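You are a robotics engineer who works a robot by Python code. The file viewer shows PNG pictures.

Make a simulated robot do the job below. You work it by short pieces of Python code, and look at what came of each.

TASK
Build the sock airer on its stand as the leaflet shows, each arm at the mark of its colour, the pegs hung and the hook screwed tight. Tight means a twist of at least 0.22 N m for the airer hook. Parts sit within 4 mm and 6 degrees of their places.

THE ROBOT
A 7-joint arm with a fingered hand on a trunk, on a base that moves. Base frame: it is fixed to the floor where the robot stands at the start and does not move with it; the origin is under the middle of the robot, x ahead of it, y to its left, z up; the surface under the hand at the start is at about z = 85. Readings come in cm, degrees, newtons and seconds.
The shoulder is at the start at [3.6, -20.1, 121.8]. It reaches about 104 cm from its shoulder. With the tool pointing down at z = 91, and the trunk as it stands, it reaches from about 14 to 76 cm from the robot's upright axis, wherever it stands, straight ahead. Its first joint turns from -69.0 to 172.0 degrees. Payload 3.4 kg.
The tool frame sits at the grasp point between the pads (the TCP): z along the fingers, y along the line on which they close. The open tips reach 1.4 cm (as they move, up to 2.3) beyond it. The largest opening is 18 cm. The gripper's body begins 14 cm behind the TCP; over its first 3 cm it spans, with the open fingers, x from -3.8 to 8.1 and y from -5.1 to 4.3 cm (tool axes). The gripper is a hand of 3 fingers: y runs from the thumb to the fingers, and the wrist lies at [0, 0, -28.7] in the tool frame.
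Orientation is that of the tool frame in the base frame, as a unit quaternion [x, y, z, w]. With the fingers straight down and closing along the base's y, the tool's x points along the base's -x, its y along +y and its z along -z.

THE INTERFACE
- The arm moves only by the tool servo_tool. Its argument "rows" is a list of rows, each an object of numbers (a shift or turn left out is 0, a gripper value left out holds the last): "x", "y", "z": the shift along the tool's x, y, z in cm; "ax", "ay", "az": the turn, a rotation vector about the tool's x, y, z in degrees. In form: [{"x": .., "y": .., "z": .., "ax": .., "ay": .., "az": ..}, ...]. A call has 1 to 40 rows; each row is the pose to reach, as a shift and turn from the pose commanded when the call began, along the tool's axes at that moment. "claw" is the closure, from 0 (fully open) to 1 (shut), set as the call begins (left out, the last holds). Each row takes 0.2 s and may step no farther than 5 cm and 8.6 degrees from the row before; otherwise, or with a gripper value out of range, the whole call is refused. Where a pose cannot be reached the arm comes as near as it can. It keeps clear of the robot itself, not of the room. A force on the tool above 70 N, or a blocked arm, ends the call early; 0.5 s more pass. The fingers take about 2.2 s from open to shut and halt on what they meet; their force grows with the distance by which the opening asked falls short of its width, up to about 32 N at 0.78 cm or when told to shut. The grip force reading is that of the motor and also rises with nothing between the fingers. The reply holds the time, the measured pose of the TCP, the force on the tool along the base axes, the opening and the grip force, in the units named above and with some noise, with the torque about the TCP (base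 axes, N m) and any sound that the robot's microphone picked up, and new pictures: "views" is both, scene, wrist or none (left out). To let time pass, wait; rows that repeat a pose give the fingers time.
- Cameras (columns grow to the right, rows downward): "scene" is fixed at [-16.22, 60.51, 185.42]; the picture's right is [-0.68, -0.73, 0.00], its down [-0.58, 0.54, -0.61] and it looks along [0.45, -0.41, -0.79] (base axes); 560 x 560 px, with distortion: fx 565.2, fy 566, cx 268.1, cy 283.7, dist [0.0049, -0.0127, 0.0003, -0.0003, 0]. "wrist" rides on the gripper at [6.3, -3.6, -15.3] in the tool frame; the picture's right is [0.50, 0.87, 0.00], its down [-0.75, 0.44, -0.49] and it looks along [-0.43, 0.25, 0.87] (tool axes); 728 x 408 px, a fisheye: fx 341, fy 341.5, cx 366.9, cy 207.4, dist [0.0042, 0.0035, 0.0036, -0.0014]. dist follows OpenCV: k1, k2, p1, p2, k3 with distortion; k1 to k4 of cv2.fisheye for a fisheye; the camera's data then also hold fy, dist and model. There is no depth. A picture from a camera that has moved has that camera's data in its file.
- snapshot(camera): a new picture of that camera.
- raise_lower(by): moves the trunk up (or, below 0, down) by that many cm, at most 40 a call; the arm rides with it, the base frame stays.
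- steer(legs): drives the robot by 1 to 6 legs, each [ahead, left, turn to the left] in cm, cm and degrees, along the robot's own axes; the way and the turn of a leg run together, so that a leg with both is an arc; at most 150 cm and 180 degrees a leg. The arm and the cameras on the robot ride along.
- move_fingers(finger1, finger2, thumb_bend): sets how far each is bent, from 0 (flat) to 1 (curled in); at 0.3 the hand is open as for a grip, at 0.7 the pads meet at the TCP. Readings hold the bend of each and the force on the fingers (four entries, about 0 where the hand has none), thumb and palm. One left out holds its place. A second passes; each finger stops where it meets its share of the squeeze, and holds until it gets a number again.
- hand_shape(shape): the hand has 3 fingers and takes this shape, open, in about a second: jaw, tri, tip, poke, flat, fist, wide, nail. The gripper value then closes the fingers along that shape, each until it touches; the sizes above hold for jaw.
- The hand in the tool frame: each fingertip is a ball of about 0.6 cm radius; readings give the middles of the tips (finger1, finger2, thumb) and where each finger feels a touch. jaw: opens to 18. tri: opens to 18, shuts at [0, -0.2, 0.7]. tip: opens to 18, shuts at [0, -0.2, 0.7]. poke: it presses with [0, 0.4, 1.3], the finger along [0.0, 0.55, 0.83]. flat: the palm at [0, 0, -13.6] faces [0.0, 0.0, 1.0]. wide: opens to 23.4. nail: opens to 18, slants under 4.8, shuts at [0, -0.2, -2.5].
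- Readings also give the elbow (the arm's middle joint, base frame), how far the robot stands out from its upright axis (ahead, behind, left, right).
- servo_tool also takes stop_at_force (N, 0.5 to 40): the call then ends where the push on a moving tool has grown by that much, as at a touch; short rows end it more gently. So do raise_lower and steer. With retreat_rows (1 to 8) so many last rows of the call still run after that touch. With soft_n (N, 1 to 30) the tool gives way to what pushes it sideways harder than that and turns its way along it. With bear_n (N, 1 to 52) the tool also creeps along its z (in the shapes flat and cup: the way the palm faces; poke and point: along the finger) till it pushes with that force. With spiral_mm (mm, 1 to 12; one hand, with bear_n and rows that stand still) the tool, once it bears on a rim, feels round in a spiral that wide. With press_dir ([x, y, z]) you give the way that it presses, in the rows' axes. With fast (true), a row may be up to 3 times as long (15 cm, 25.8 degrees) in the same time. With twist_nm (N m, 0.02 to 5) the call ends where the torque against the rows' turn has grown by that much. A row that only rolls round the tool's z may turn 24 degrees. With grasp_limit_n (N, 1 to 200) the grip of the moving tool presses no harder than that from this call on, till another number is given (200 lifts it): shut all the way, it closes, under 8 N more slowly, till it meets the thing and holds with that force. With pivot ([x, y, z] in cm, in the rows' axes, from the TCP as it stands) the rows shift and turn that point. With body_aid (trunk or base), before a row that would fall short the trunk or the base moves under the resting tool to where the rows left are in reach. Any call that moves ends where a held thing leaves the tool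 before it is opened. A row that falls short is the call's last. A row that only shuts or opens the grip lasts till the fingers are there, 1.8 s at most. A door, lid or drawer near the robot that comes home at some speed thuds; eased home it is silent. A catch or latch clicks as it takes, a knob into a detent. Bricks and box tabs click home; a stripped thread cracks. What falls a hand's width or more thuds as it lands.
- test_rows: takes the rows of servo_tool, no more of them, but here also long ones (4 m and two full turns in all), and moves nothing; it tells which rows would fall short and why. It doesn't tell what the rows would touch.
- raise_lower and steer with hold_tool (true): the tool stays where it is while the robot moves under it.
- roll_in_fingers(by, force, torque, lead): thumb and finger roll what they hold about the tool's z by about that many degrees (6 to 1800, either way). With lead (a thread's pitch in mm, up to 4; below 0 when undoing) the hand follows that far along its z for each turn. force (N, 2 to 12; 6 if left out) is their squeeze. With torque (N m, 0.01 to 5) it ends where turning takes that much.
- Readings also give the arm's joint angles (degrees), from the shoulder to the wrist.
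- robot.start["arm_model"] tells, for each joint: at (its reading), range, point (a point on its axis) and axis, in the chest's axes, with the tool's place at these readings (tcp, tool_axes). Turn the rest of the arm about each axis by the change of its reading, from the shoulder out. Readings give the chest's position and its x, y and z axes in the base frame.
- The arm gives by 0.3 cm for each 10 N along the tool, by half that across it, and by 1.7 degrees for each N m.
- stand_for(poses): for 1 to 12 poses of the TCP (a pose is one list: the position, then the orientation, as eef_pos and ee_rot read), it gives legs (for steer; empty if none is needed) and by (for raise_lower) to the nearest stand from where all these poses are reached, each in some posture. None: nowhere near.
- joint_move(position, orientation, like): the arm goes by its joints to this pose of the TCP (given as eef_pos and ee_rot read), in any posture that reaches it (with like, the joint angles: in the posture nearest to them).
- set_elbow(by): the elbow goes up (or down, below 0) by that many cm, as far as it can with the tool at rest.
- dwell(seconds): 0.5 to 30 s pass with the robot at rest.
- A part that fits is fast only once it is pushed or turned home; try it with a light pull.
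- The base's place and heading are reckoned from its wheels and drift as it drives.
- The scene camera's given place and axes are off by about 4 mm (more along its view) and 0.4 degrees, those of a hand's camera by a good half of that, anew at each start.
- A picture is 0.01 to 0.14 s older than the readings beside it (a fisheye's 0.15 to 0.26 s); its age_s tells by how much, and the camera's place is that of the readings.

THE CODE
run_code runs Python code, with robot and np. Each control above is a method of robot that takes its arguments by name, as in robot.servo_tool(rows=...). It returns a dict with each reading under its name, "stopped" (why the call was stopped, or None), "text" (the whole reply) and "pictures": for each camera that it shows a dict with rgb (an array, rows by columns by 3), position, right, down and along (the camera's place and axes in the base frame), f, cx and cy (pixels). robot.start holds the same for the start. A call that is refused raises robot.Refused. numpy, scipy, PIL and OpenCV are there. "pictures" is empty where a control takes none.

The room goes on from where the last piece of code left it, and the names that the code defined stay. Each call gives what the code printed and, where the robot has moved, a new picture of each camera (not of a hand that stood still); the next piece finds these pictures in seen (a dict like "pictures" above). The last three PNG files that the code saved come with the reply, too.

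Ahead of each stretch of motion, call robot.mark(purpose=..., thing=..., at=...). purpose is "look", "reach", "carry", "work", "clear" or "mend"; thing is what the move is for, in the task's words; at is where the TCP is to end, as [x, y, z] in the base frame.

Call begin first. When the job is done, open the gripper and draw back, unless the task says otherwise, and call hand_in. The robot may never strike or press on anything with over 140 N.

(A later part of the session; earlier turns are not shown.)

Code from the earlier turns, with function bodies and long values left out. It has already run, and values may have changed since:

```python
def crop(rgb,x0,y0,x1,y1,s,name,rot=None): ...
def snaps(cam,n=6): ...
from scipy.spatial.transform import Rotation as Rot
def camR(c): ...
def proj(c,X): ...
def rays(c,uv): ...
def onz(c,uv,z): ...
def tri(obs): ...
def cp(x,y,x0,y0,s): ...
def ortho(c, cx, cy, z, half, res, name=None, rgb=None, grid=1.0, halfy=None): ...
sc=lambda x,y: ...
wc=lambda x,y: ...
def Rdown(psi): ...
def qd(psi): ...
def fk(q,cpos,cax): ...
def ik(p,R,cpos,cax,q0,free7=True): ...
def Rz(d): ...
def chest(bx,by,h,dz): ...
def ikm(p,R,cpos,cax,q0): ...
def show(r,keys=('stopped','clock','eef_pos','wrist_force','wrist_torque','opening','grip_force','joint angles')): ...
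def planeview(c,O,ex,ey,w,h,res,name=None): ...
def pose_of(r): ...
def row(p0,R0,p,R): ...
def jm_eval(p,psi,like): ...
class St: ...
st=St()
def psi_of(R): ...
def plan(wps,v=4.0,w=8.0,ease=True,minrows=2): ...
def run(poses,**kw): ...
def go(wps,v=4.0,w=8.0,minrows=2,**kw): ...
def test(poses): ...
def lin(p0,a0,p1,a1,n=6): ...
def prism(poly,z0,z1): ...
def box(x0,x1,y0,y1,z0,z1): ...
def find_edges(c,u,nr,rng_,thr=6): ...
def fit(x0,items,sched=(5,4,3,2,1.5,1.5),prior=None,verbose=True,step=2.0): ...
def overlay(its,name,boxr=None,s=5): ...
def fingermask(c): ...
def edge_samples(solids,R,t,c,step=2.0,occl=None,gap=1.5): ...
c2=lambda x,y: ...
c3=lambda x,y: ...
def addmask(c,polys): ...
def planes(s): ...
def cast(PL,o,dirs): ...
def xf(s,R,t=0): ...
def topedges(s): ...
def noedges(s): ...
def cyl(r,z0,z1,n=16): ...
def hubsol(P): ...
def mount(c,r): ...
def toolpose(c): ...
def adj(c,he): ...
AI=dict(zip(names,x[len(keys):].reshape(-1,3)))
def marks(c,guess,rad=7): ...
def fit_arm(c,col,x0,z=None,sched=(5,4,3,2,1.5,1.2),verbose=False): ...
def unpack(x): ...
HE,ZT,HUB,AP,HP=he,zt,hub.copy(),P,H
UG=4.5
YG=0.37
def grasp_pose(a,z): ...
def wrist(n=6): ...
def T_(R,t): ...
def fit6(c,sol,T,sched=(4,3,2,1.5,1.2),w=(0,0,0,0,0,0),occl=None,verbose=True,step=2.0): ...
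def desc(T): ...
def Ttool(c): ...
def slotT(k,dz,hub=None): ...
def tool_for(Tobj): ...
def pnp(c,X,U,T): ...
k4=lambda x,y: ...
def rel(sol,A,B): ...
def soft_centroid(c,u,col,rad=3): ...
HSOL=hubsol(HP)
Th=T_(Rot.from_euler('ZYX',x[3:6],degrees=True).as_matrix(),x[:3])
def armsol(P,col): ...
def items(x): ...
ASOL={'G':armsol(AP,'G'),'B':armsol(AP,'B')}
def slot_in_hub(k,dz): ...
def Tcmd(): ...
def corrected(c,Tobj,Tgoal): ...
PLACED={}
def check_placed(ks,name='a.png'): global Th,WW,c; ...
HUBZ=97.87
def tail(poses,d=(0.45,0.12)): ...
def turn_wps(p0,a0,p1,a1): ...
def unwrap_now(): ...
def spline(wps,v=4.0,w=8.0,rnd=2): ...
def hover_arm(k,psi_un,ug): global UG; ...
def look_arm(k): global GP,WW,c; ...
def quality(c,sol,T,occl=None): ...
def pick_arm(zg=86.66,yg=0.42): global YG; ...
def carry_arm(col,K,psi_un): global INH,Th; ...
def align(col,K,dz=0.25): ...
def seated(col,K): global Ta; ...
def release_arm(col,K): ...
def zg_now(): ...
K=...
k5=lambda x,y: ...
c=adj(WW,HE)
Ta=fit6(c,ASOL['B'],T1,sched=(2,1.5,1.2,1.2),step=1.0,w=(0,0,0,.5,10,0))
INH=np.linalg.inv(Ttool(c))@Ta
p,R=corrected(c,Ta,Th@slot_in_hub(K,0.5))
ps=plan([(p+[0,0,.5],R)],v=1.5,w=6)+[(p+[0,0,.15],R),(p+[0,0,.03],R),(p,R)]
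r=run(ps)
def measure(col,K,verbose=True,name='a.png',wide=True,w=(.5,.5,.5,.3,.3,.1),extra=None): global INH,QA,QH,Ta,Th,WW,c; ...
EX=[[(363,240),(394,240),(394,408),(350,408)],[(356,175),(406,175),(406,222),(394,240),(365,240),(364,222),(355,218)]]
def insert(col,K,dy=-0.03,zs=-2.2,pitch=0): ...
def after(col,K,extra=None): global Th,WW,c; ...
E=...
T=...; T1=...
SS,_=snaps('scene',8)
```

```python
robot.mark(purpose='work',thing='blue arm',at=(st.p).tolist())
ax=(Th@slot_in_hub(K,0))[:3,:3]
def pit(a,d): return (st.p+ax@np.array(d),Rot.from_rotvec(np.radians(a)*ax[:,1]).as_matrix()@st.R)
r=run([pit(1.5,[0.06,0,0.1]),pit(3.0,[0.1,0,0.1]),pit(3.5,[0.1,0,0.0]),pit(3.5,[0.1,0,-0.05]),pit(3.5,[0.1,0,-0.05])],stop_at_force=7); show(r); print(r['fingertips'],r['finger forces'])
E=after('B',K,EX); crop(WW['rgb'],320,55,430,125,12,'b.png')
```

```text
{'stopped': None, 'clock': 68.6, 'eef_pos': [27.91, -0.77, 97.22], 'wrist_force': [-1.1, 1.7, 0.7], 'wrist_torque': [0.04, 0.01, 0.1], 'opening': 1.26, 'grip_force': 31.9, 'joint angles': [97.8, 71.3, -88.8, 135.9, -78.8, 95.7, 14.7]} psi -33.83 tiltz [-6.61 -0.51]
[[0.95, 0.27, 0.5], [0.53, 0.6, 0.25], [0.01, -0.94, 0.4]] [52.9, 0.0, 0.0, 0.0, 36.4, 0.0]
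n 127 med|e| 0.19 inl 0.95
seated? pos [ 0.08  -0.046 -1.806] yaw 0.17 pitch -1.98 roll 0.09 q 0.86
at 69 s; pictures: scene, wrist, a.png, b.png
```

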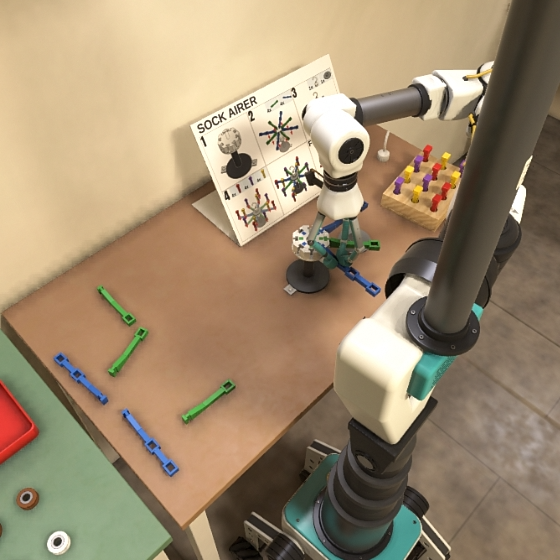

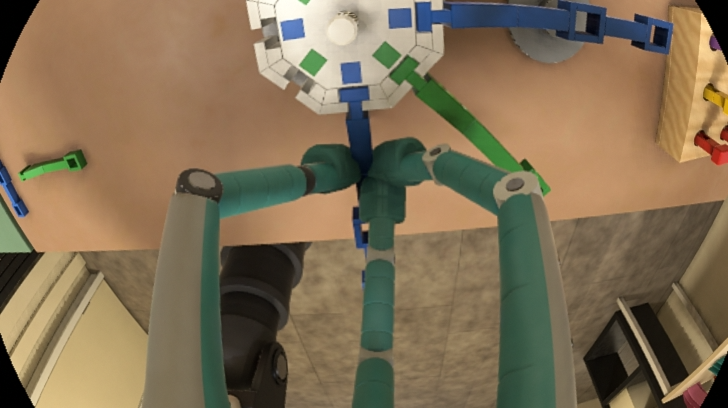

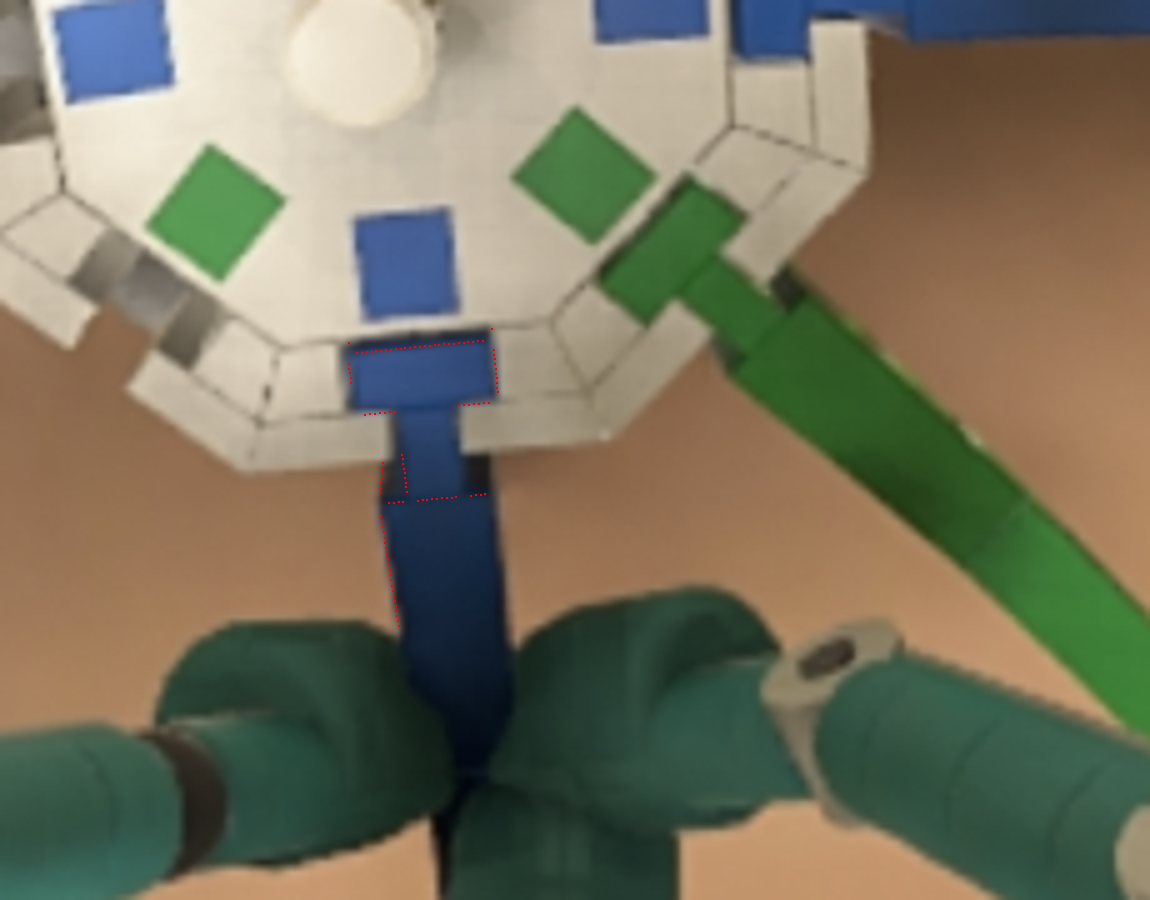

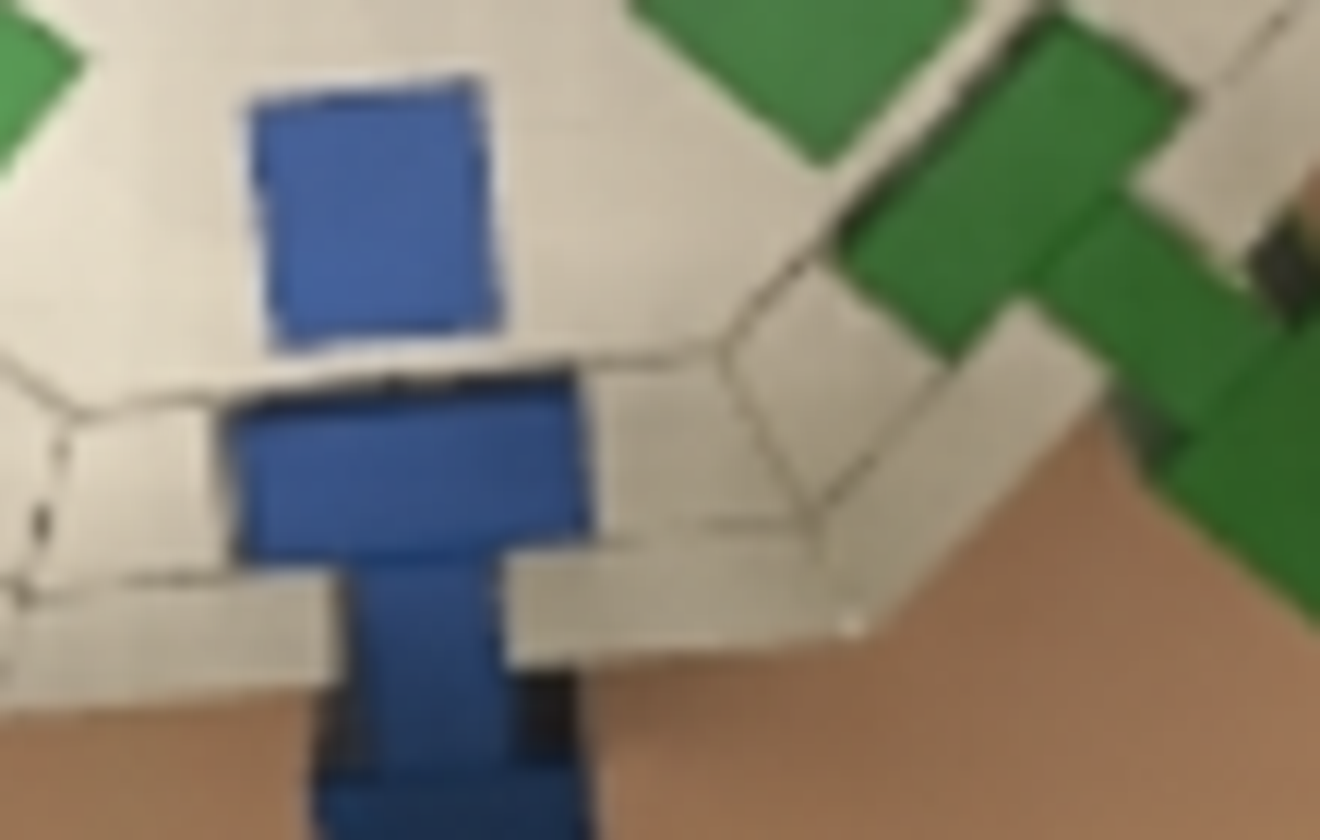

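```python
PLACED[K]=('B',slot_in_hub(K,-2.12)@T_(Rot.from_euler('y',-2.5,degrees=True).as_matrix(),[0,0,0]))
robot.mark(purpose='clear',thing='blue arm',at=(st.p+[0,0,6]).tolist())
print(st.r['bend'])
r=robot.move_fingers(thumb_bend=0.61); st.r=r; print(r['text'])
WW=wrist(); crop(WW['rgb'],270,20,500,300,4,'a.png')
SS,_=snaps('scene',8); crop(SS['rgb'],285,215,395,305,10,'c.png')
```

```text
[0.69, 0.73, 0.67]
clock: 69.8
eef_pos: [27.9, -0.9, 97.05]
ee_rot: [0.955, -0.29, -0.056, 0.02]
wrist_force: [-0.5, -0.2, -0.3]
mean force: [-0.51, 0.17, 0.11]
wrist_torque: [0.01, 0.0, 0.0]
opening: 1.63
grip_force: 0.2
shape: fingers
bend: [0.69, 0.72, 0.61]
finger forces: [0.0, 0.0, 0.1, 0.0, 0.0, 0.0]
fingertips: [[1.01, 0.28, 0.57], [0.43, 0.75, 0.2], [-0.07, -2.63, 0.64]]
joint angles: [97.8, 71.3, -88.8, 135.9, -78.8, 95.7, 14.8]
elbow: [22.4, -34.81, 123.3]
trunk travel left (down, up): [-32.4, 21.8]
robot x, y, heading: [-2.38, 19.0, 6.0]
stands out: [42.1, 27.5, 26.2, 63.0]
chest position: [-0.22, 18.36, 121.88]
chest axes: [[0.9933, 0.1018, -0.0549], [-0.1016, 0.9948, 0.005], [0.0551, 0.0006, 0.9985]]
at 70 s; pictures: scene, wrist, a.png, c.png
```

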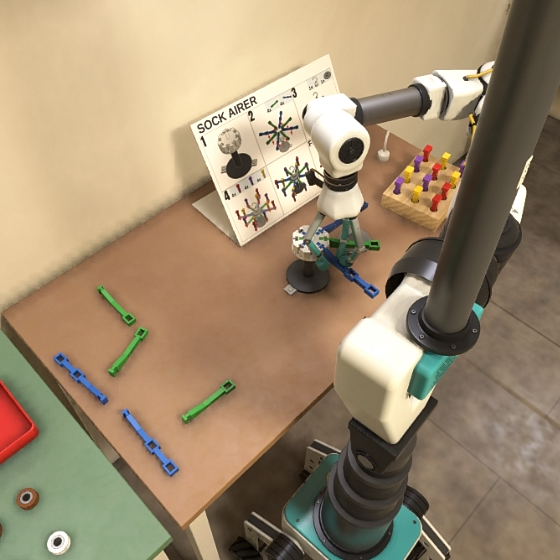

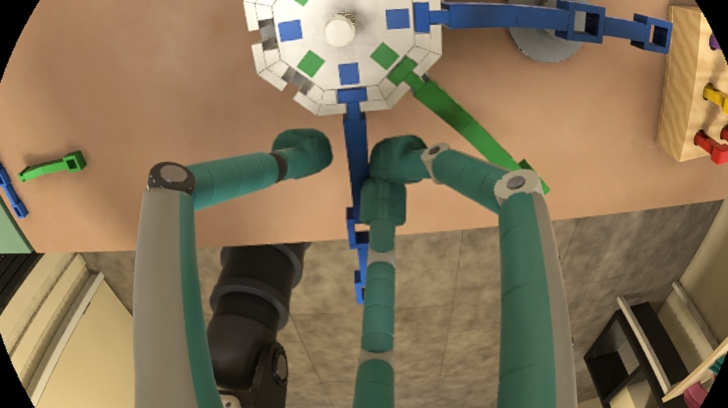

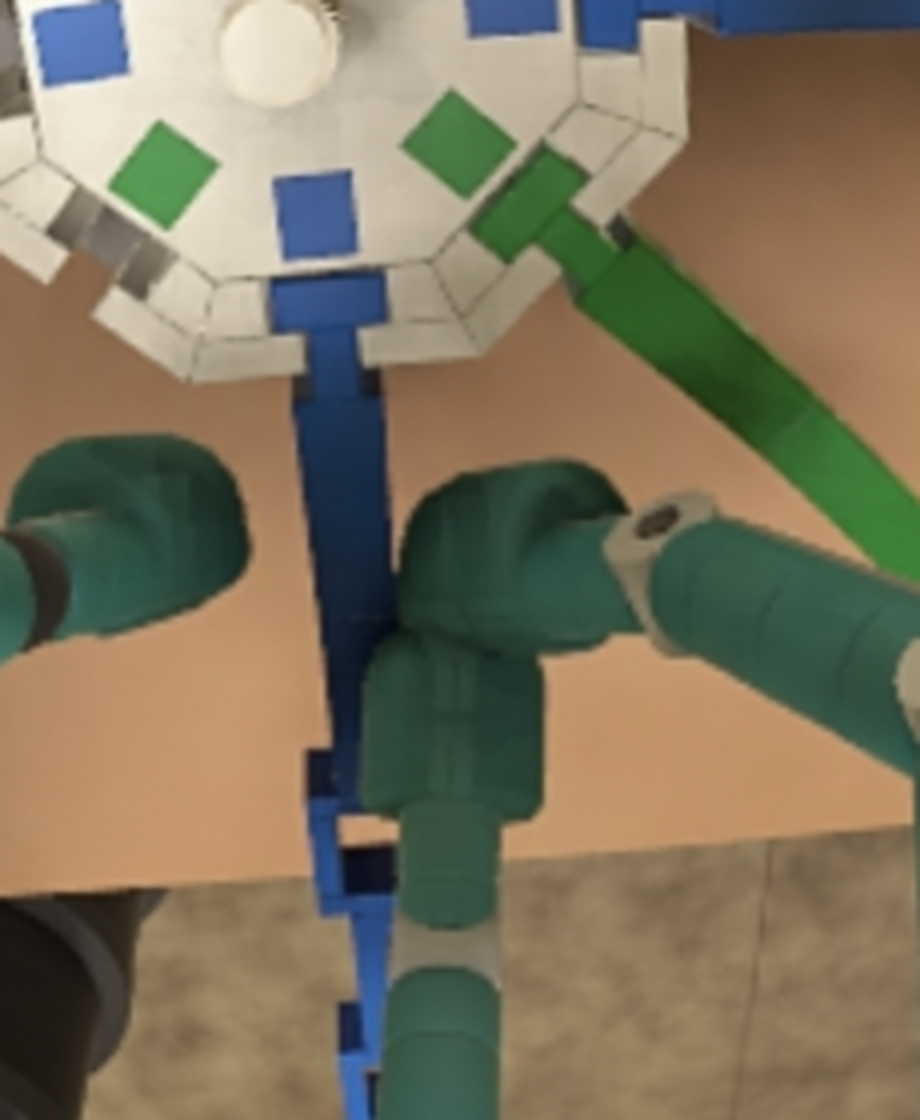

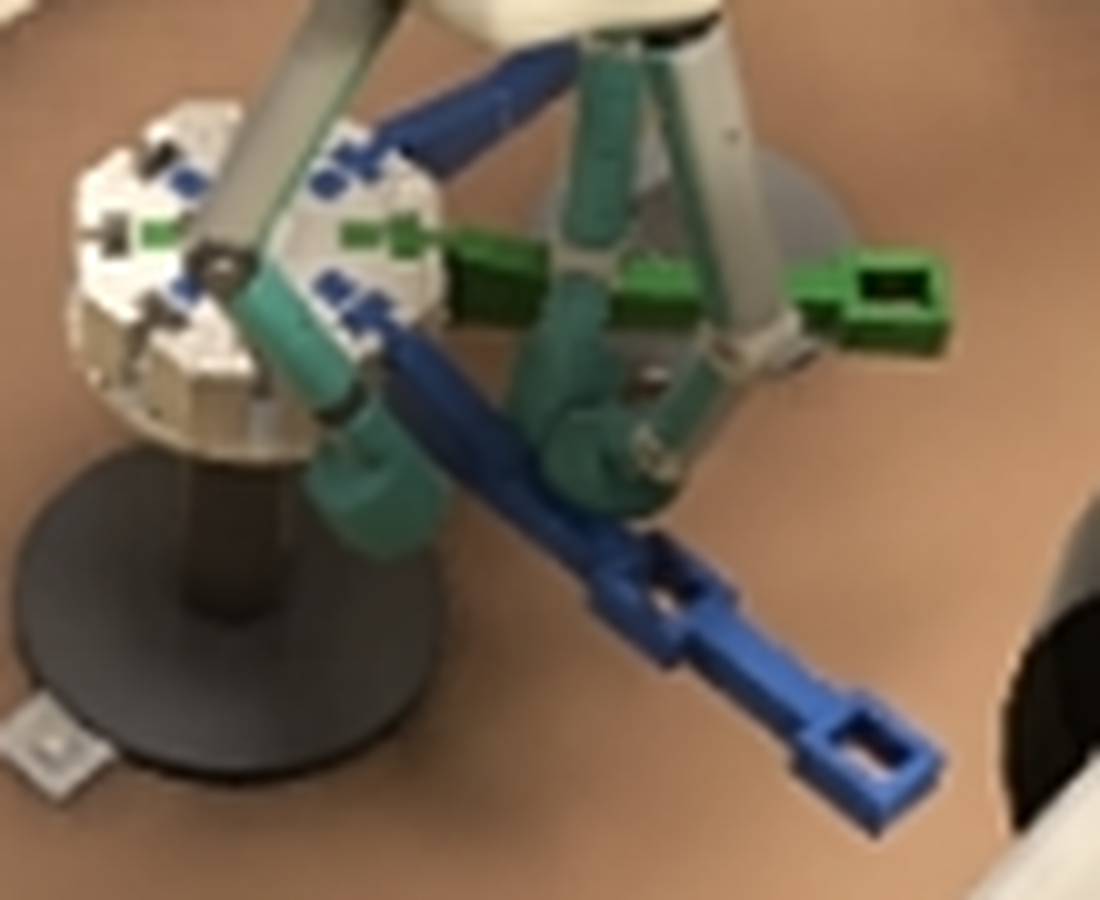

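```python
R=Rdown(psi_of(st.R))
r=run([(st.p+[0,-0.25,0.3],st.R),(st.p+[0,-0.35,1.8],st.R),(st.p+[0,-0.35,4.2],Rot.from_rotvec(0.5*Rot.from_matrix(R@st.R.T).as_rotvec()).as_matrix()@st.R),(st.p+[0,-0.35,6.3],R)]); show(r)
check_placed([4],'b.png')
def hover_arm(k,psi_un,ug,yg=0.25,claw=0.85):
    global UG,YG; UG=ug; YG=yg
    p,R=grasp_pose(AI[k],85.25+1.45); h=p+[0,0,4.5]; a0=unwrap_now(); a1=psi_of(R)+360*np.round((psi_un-psi_of(R))/360)
    robot.mark(purpose='reach',thing=('green' if k[0]=='G' else 'blue')+' arm',at=p.tolist())
    mid=st.p+(h-st.p)*0.55; mid[2]=max(st.p[2],103.5) if st.p[1]<14 else (st.p[2]+h[2])/2+1; am=a0+(a1-a0)*0.6
    ps=spline(turn_wps(st.p,a0,mid,am)+turn_wps(mid,am,h+[0,0,2.0],a1)+[(h+[0,0,.5],R)],rnd=1)+[(h+[0,0,.12],R),(h,R)]
    t=test(ps); print(t)
    if 'every' not in t: return
    r=run(ps,claw=claw,grasp_limit_n=14); show(r); print(r['bend'],r['fingertips']); return look_arm(k)
hover_arm('G4',449,4.9)
```

```text
{'stopped': None, 'clock': 71.1, 'eef_pos': [27.94, -1.03, 103.45], 'wrist_force': [0.0, -0.4, 0.0], 'wrist_torque': [0.0, 0.01, 0.03], 'opening': 1.62, 'grip_force': 0.0, 'joint angles': [104.7, 72.3, -81.4, 138.7, -72.9, 100.3, 18.3]} psi -34.30 tiltz [0.03 0.11]
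n 391 med|e| 0.10 inl 0.99
hub pos [35.713 -0.499 98.182] yaw 0.91 pitch -0.52 roll -0.38
n 272 med|e| 0.23 inl 0.86
4 pos [-0.222  0.095 -2.951] yaw 0.17 pitch 1.02 roll 1.29
every row is in reach
{'stopped': None, 'clock': 75.4, 'eef_pos': [27.4, 36.93, 91.17], 'wrist_force': [-0.1, 0.2, 0.9], 'wrist_torque': [-0.04, 0.0, -0.01], 'opening': 2.75, 'grip_force': 0.0, 'joint angles': [91.5, 2.5, -91.1, 105.9, -92.3, 89.5, -69.9]} psi 89.19 tiltz [0.24 0.08]
[0.64, 0.64, 0.64] [[1.74, 0.99, 0.76], [-1.75, 1.08, 0.75], [-0.05, -1.99, 0.74]]
G4 was [27.092 41.818 89.139] now [26.927 41.787 89.019 85.027] quality 0.93
at 75 s; pictures: scene, wrist, b.png, a.png
```

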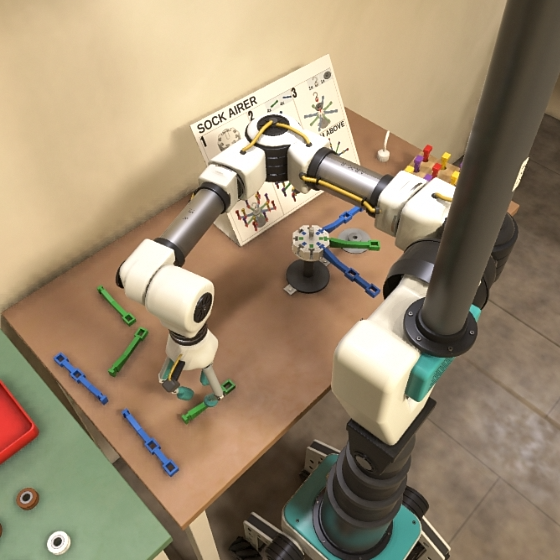

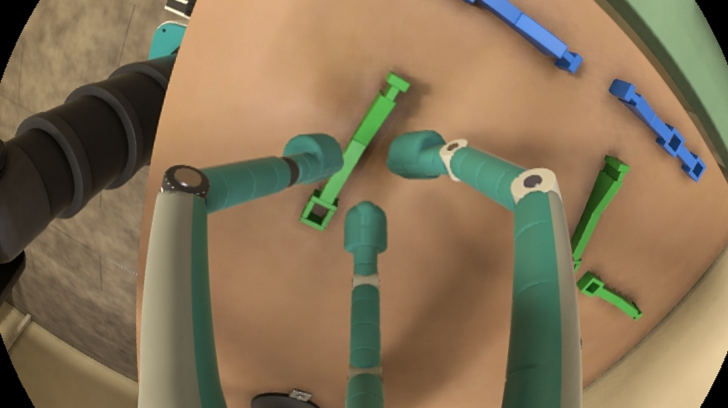

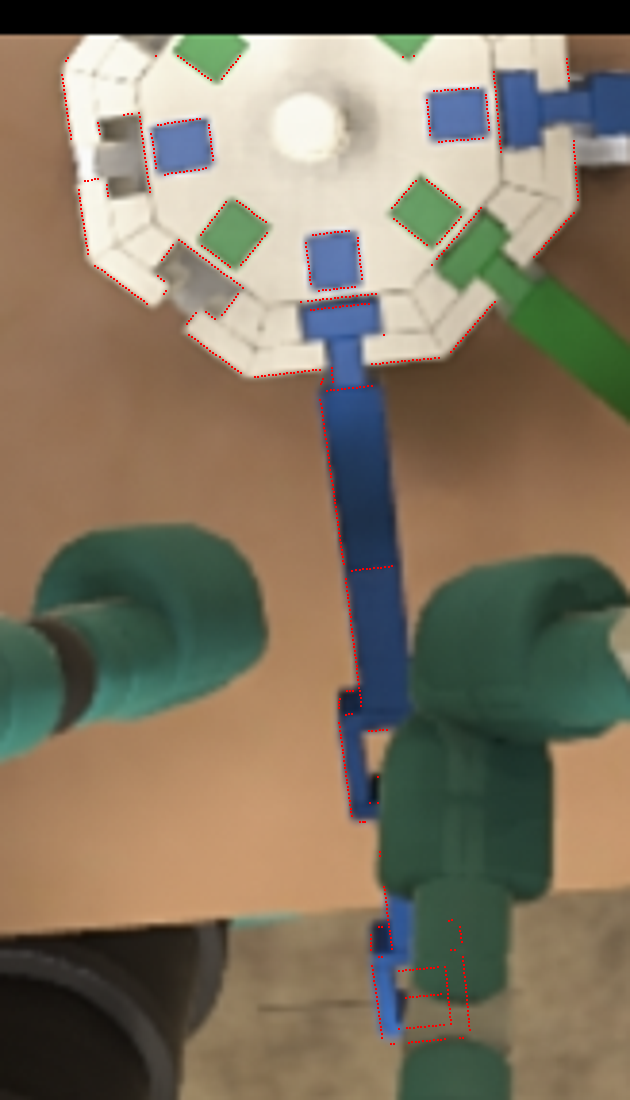

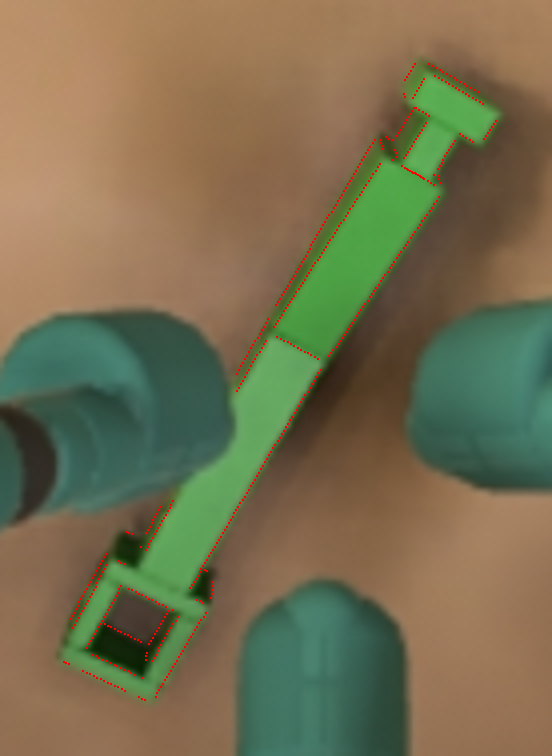

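```python
def pick_arm(zg=86.68,yg=0.3,tb=0.73):
    global YG; YG=yg
    k,x=GP; p,R=grasp_pose(x[:3],zg)
    z0=st.p[2]-zg
    r=run([(p+[0,0,z0-1.0],R),(p+[0,0,2.2],R)],views='none')
    r=run([(p+[0,0,d],R) for d in (1.7,1.2,0.7,0.3,0.08,0)],stop_at_force=6); show(r); print(r['finger forces'])
    if r['stopped']: return False
    r=robot.move_fingers(thumb_bend=tb); st.r=r; print({a:r.get(a) for a in ('opening','bend','fingertips','touch','finger forces','wrist_force','grip_force')})
    return r['finger forces'][4]>3
print(pick_arm(zg_now()))
WW=wrist(); crop(WW['rgb'],270,50,500,300,4,'a.png')
```

```text
{'stopped': None, 'clock': 77.7, 'eef_pos': [27.24, 36.79, 86.77], 'wrist_force': [0.1, -0.3, -0.3], 'wrist_torque': [0.01, 0.0, -0.04], 'opening': 2.75, 'grip_force': 0.2, 'joint angles': [88.2, 2.5, -94.9, 105.4, -96.5, 86.6, -69.9]} psi 89.11 tiltz [ 0.16 -0.  ]
[0.0, 0.0, 0.0, 0.0, 0.0, 0.0]
{'opening': 1.07, 'bend': [0.63, 0.63, 0.69], 'fingertips': [[1.73, 1.34, 0.7], [-1.7, 1.28, 0.66], [-0.03, -0.64, 0.61]], 'touch': [[1.64, 0.87, 0.82], [-1.72, 0.77, 0.62], [0.02, -0.17, 0.69]], 'finger forces': [2.2, 2.4, 0.0, 0.0, 4.5, 0.1], 'wrist_force': [-0.2, 0.6, -0.2], 'grip_force': 4.2}
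True
at 79 s; pictures: scene, wrist, a.png
```

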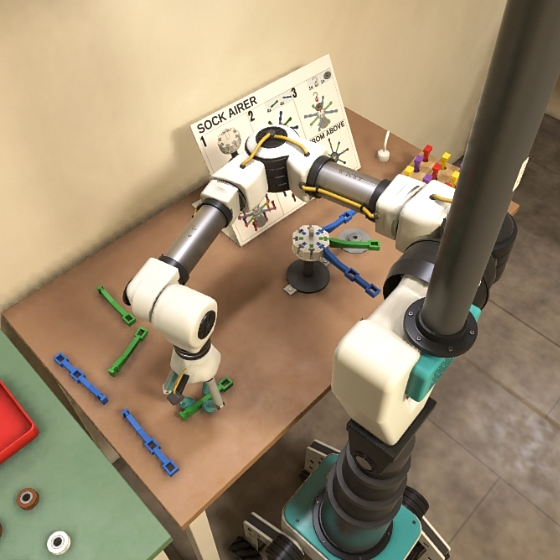

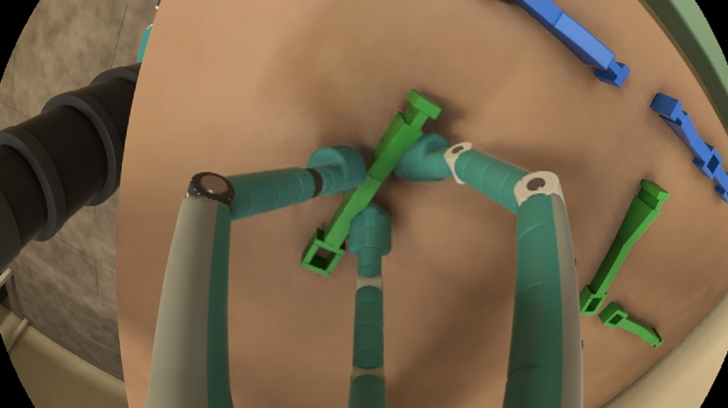

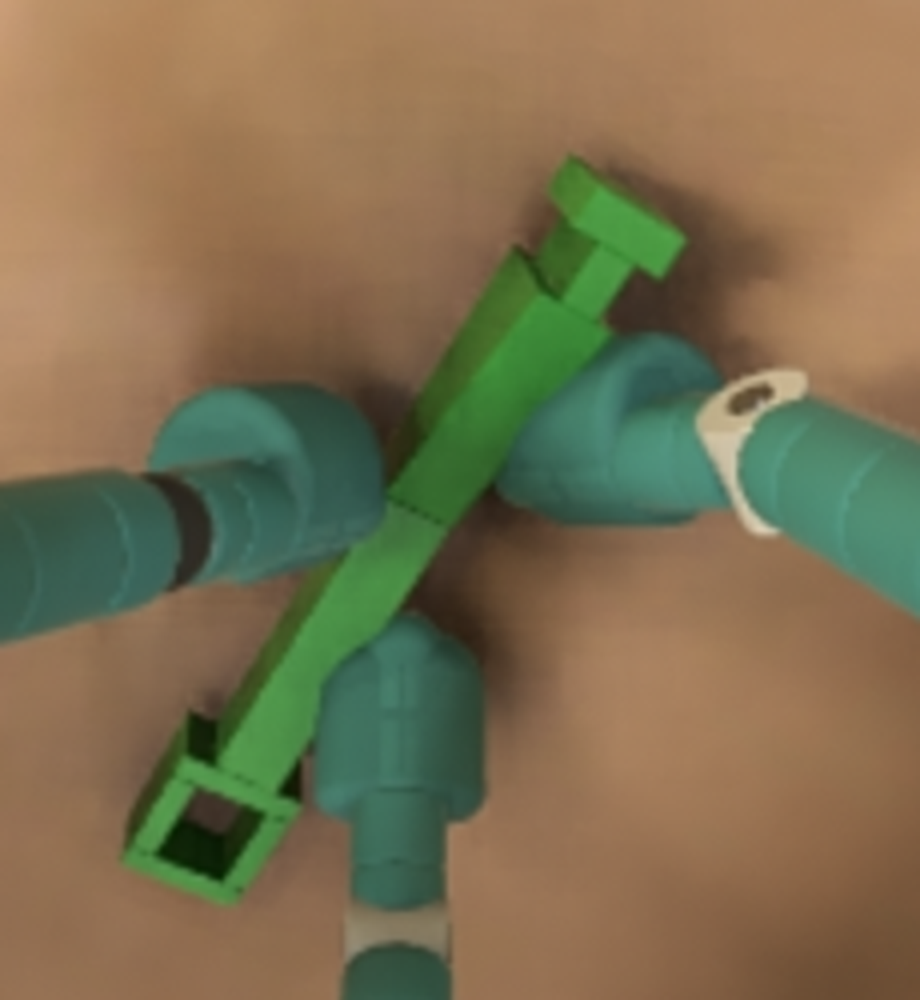

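```python
def inhand(col):
    global WW,c,INH
    WW=wrist(); c=adj(WW,HE); T1=Ttool(c)@T_(Rot.from_euler('ZYX',[0,0,180],degrees=True).as_matrix(),[UG,0.33,1.5])
    T=fit6(c,ASOL[col],T1,sched=(6,5,4,3,2,1.5,1.2,1.2),step=1.0,w=(.5,.5,.5,.3,.3,.1),verbose=False); INH=np.linalg.inv(Ttool(c))@T
    q=quality(c,ASOL[col],T); print('in hand',desc(INH),'q %.2f'%q); return q
def carry_arm(col,K,psi_un):
    global Th
    Th=T_(Rot.from_euler('ZYX',[1.0,-0.1,0.35],degrees=True).as_matrix(),[35.87,-0.58,HUBZ])
    T=Th@slot_in_hub(K,0.55)@np.linalg.inv(INH); p,R=T[:3,3],T[:3,:3]
    robot.mark(purpose='carry',thing=('green' if col=='G' else 'blue')+' arm',at=(p-[0,0,2.75]).tolist())
    a0=unwrap_now(); a1=psi_of(R)+360*np.round((psi_un-psi_of(R))/360)
    up=st.p+[0,0,4.0]; top=p+[0,0,3.4]; mid=up+(top-up)*0.5; mid[2]=103.3; am=a0+(a1-a0)*0.6
    ps=spline([(up,st.R)]+turn_wps(up,a0,mid,am)+turn_wps(mid,am,top,a1)+[(p+[0,0,0.7],R)],v=3.6,rnd=1)+[(p+[0,0,.25],R),(p+[0,0,.05],R),(p,R)]
    t=test(ps); print(t)
    if 'every' not in t: return
    r=run(ps); show(r); print(r['fingertips'],r['finger forces']); return True
q=inhand('G'); K=3
if q>0.75 and carry_arm('G',K,316): E=measure('G',K)
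```

```text
in hand pos [5.069 0.401 1.486] yaw 0.46 pitch 0.17 roll -176.26 q 0.94
every row is in reach
{'stopped': None, 'clock': 83.8, 'eef_pos': [30.66, 5.03, 99.9], 'wrist_force': [-0.3, 0.2, -0.1], 'wrist_torque': [-0.03, -0.02, 0.02], 'opening': 1.08, 'grip_force': 4.0, 'joint angles': [102.8, 56.8, -87.0, 132.6, -76.9, 97.2, 35.8]} psi -43.33 tiltz [-2.23 -2.2 ]
[[1.82, 1.28, 0.89], [-1.7, 1.28, 0.66], [-0.03, -0.64, 0.61]] [2.2, 2.3, 0.0, 0.0, 4.5, 0.0]
n 677 med|e| 0.18 inl 0.89
n 547 med|e| 0.10 inl 0.98
in hand pos [5.019 0.445 1.712] yaw 0.70 pitch -1.30 roll -175.65 q 0.87
hub pos [35.684 -0.441 97.672] yaw 1.02 pitch -0.50 roll -0.09 q 0.97
arm in slot frame pos [0.305 0.118 0.45 ] yaw -0.19 pitch 1.79 roll 0.95
at 84 s; pictures: scene, wrist, a.png
```

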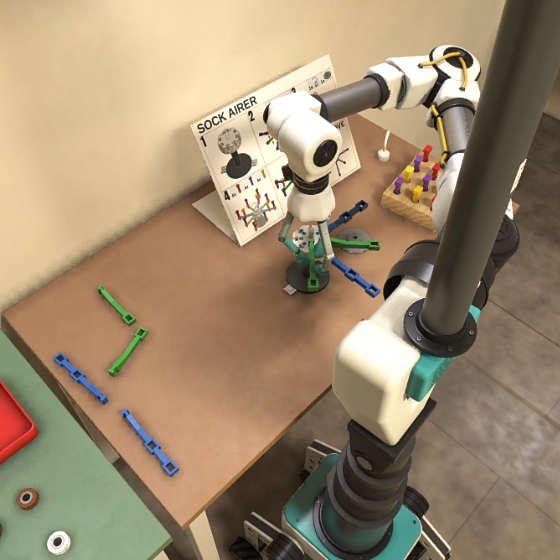

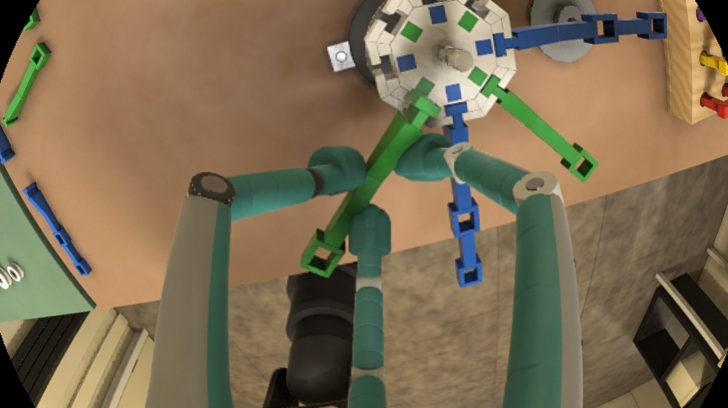

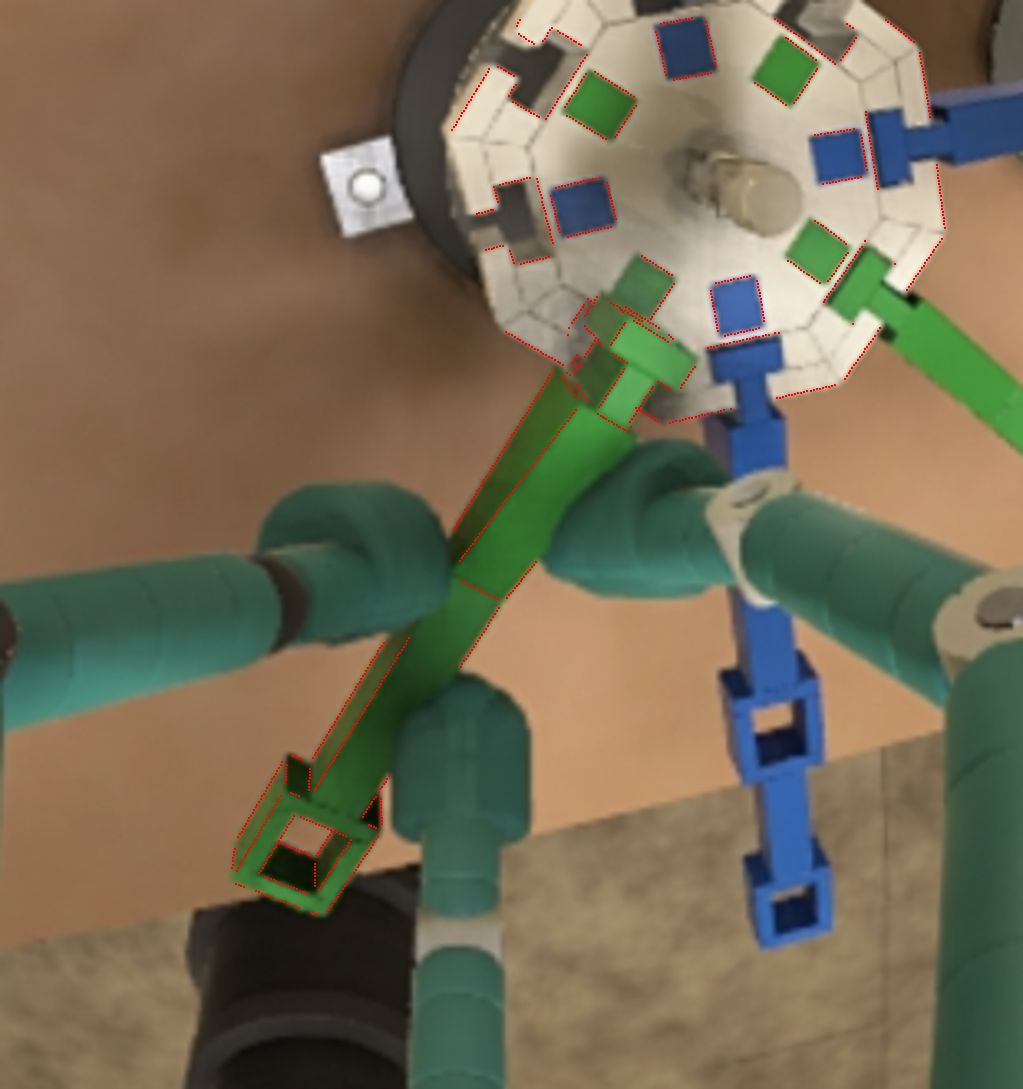

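```python
def align(col,K,dz=0.25):
    p,R=corrected(c,Ta,Th@slot_in_hub(K,dz))
    r=run(plan([(p+[0,0,.06],R)],v=0.8,w=2)+[(p+[0,0,.02],R),(p,R)]); show(r)
    return measure(col,K,wide=False)
E=align('G',K)
if abs(E[0,3])<0.2 and abs(E[1,3])<0.2 and QA>0.7:
    insert('G',K,dy=0,zs=-2.25); E=after('G',K)
```

```text
{'stopped': None, 'clock': 84.8, 'eef_pos': [30.33, 5.17, 99.64], 'wrist_force': [-0.4, 0.2, 1.1], 'wrist_torque': [0.04, 0.0, 0.03], 'opening': 1.08, 'grip_force': 4.4, 'joint angles': [103.0, 54.8, -87.7, 133.0, -77.6, 98.0, 38.2]} psi -43.53 tiltz [-1.87 -4.06]
n 680 med|e| 0.19 inl 0.90
n 534 med|e| 0.09 inl 0.99
in hand pos [5.062 0.438 1.658] yaw 0.72 pitch -1.30 roll -175.84 q 0.91
hub pos [35.637 -0.544 97.872] yaw 1.06 pitch -0.55 roll -0.24 q 0.99
arm in slot frame pos [0.055 0.042 0.269] yaw -0.29 pitch 0.38 roll -0.21
{'stopped': None, 'clock': 86.8, 'eef_pos': [30.3, 5.16, 96.95], 'wrist_force': [1.1, 0.2, 0.5], 'wrist_torque': [-0.02, -0.02, 0.01], 'opening': 1.08, 'grip_force': 5.0, 'joint angles': [100.2, 54.7, -89.2, 134.2, -81.6, 96.5, 38.6]} psi -42.90 tiltz [-1.46 -4.34]
[[1.82, 1.28, 0.89], [-1.7, 1.28, 0.66], [-0.03, -0.64, 0.61]] [2.3, 2.3, 0.0, 0.0, 4.9, 0.0]
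n 576 med|e| 0.13 inl 0.89
seated? pos [-0.038 -0.062 -2.222] yaw 0.47 pitch -1.28 roll -0.00 q 0.86
at 87 s; pictures: scene, wrist, a.png
```

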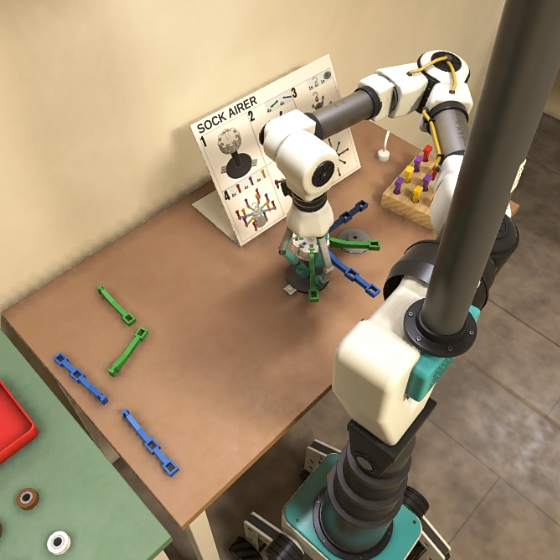

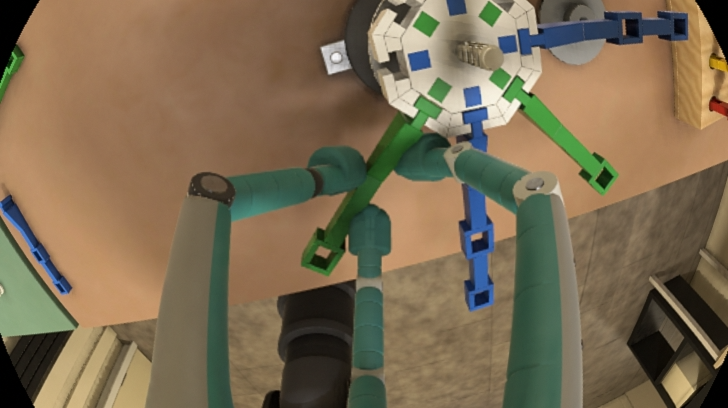

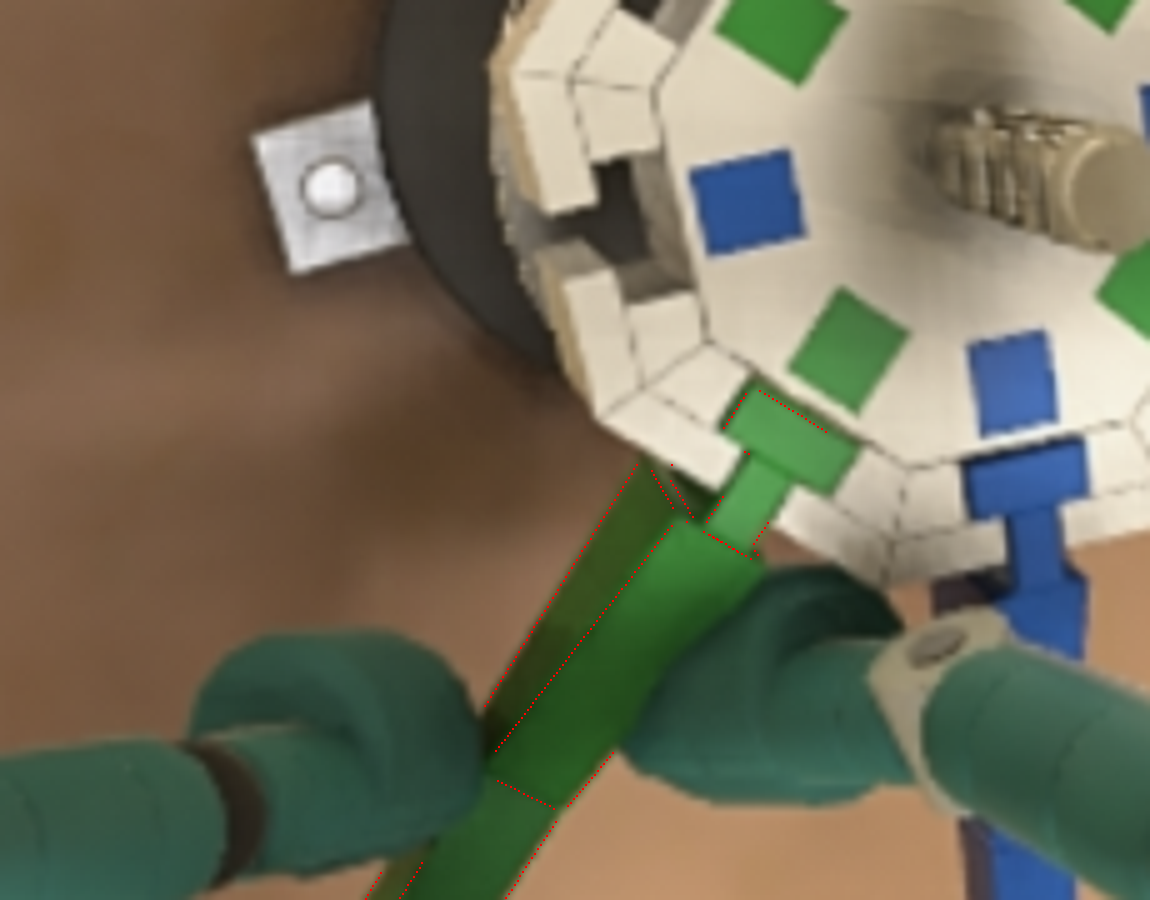

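```python
def release_arm(col,K):
    PLACED[K]=(col,slot_in_hub(K,-2.12)@T_(Rot.from_euler('y',-2.5,degrees=True).as_matrix(),[0,0,0]))
    robot.mark(purpose='clear',thing=('green' if col=='G' else 'blue')+' arm',at=(st.p+[0,0,6.5]).tolist())
    y=st.R[:,1].copy(); x=st.R[:,0].copy(); y[2]=x[2]=0
    r=run([(st.p+0.15*y,st.R),(st.p+0.35*y-.05*x,st.R),(st.p+0.55*y-0.15*x,st.R)],claw=0.85,views='none'); print(r['opening'],r['finger forces'],r['wrist_force'],r['fingertips'])
    if r['opening']<2.3: r=run([(st.p,st.R)]); print(r['opening'])
    R=Rdown(psi_of(st.R)); Rm=Rot.from_rotvec(0.5*Rot.from_matrix(R@st.R.T).as_rotvec()).as_matrix()@st.R
    r=run([(st.p+[0,0,1.0],st.R),(st.p+[0,0,3.2],Rm),(st.p+[0,0,5.6],R),(st.p+[0,0,6.8],R)]); show(r)
release_arm('G',3)
check_placed([3,4],'b.png')
AI['B4']=np.array([35.85,48.9,-0.35])
hover_arm('B4',360,4.9)
```

```text
2.34 [0.0, 0.0, 0.0, 0.1, 0.2, 0.0] [0.1, 0.0, 0.7] [[1.88, 1.34, 0.86], [-1.92, 1.48, 0.71], [0.01, -1.22, 0.72]]
{'stopped': None, 'clock': 89.5, 'eef_pos': [29.65, 4.88, 103.81], 'wrist_force': [0.0, -0.7, 0.1], 'wrist_torque': [0.02, 0.02, 0.02], 'opening': 2.59, 'grip_force': 0.0, 'joint angles': [107.5, 58.8, -83.4, 134.5, -71.8, 98.3, 36.2]} psi -43.07 tiltz [ 0. -0.]
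n 433 med|e| 0.11 inl 0.99
hub pos [35.69  -0.462 98.051] yaw 0.99 pitch -0.56 roll -0.09
n 402 med|e| 0.20 inl 0.85
3 pos [ 0.029 -0.145 -2.45 ] yaw -0.63 pitch -0.63 roll -1.45
n 469 med|e| 0.17 inl 0.92
4 pos [-0.075 -0.027 -2.344] yaw -0.17 pitch -1.42 roll 0.98
every row is in reach
{'stopped': None, 'clock': 93.5, 'eef_pos': [31.01, 48.68, 91.17], 'wrist_force': [0.0, 0.2, 0.2], 'wrist_torque': [0.01, 0.02, 0.01], 'opening': 2.61, 'grip_force': 0.1, 'joint angles': [95.9, -12.4, -94.3, 80.6, -87.0, 85.8, 9.2]} psi -0.57 tiltz [ 0.23 -0.23]
[0.64, 0.64, 0.64] [[1.73, 1.06, 0.73], [-1.71, 0.99, 0.74], [-0.02, -2.06, 0.82]]
B4 was [35.85 48.9  -0.35] now [35.779 48.985 -0.687 85.229] quality 0.82
at 94 s; pictures: scene, wrist, b.png, a.png
```

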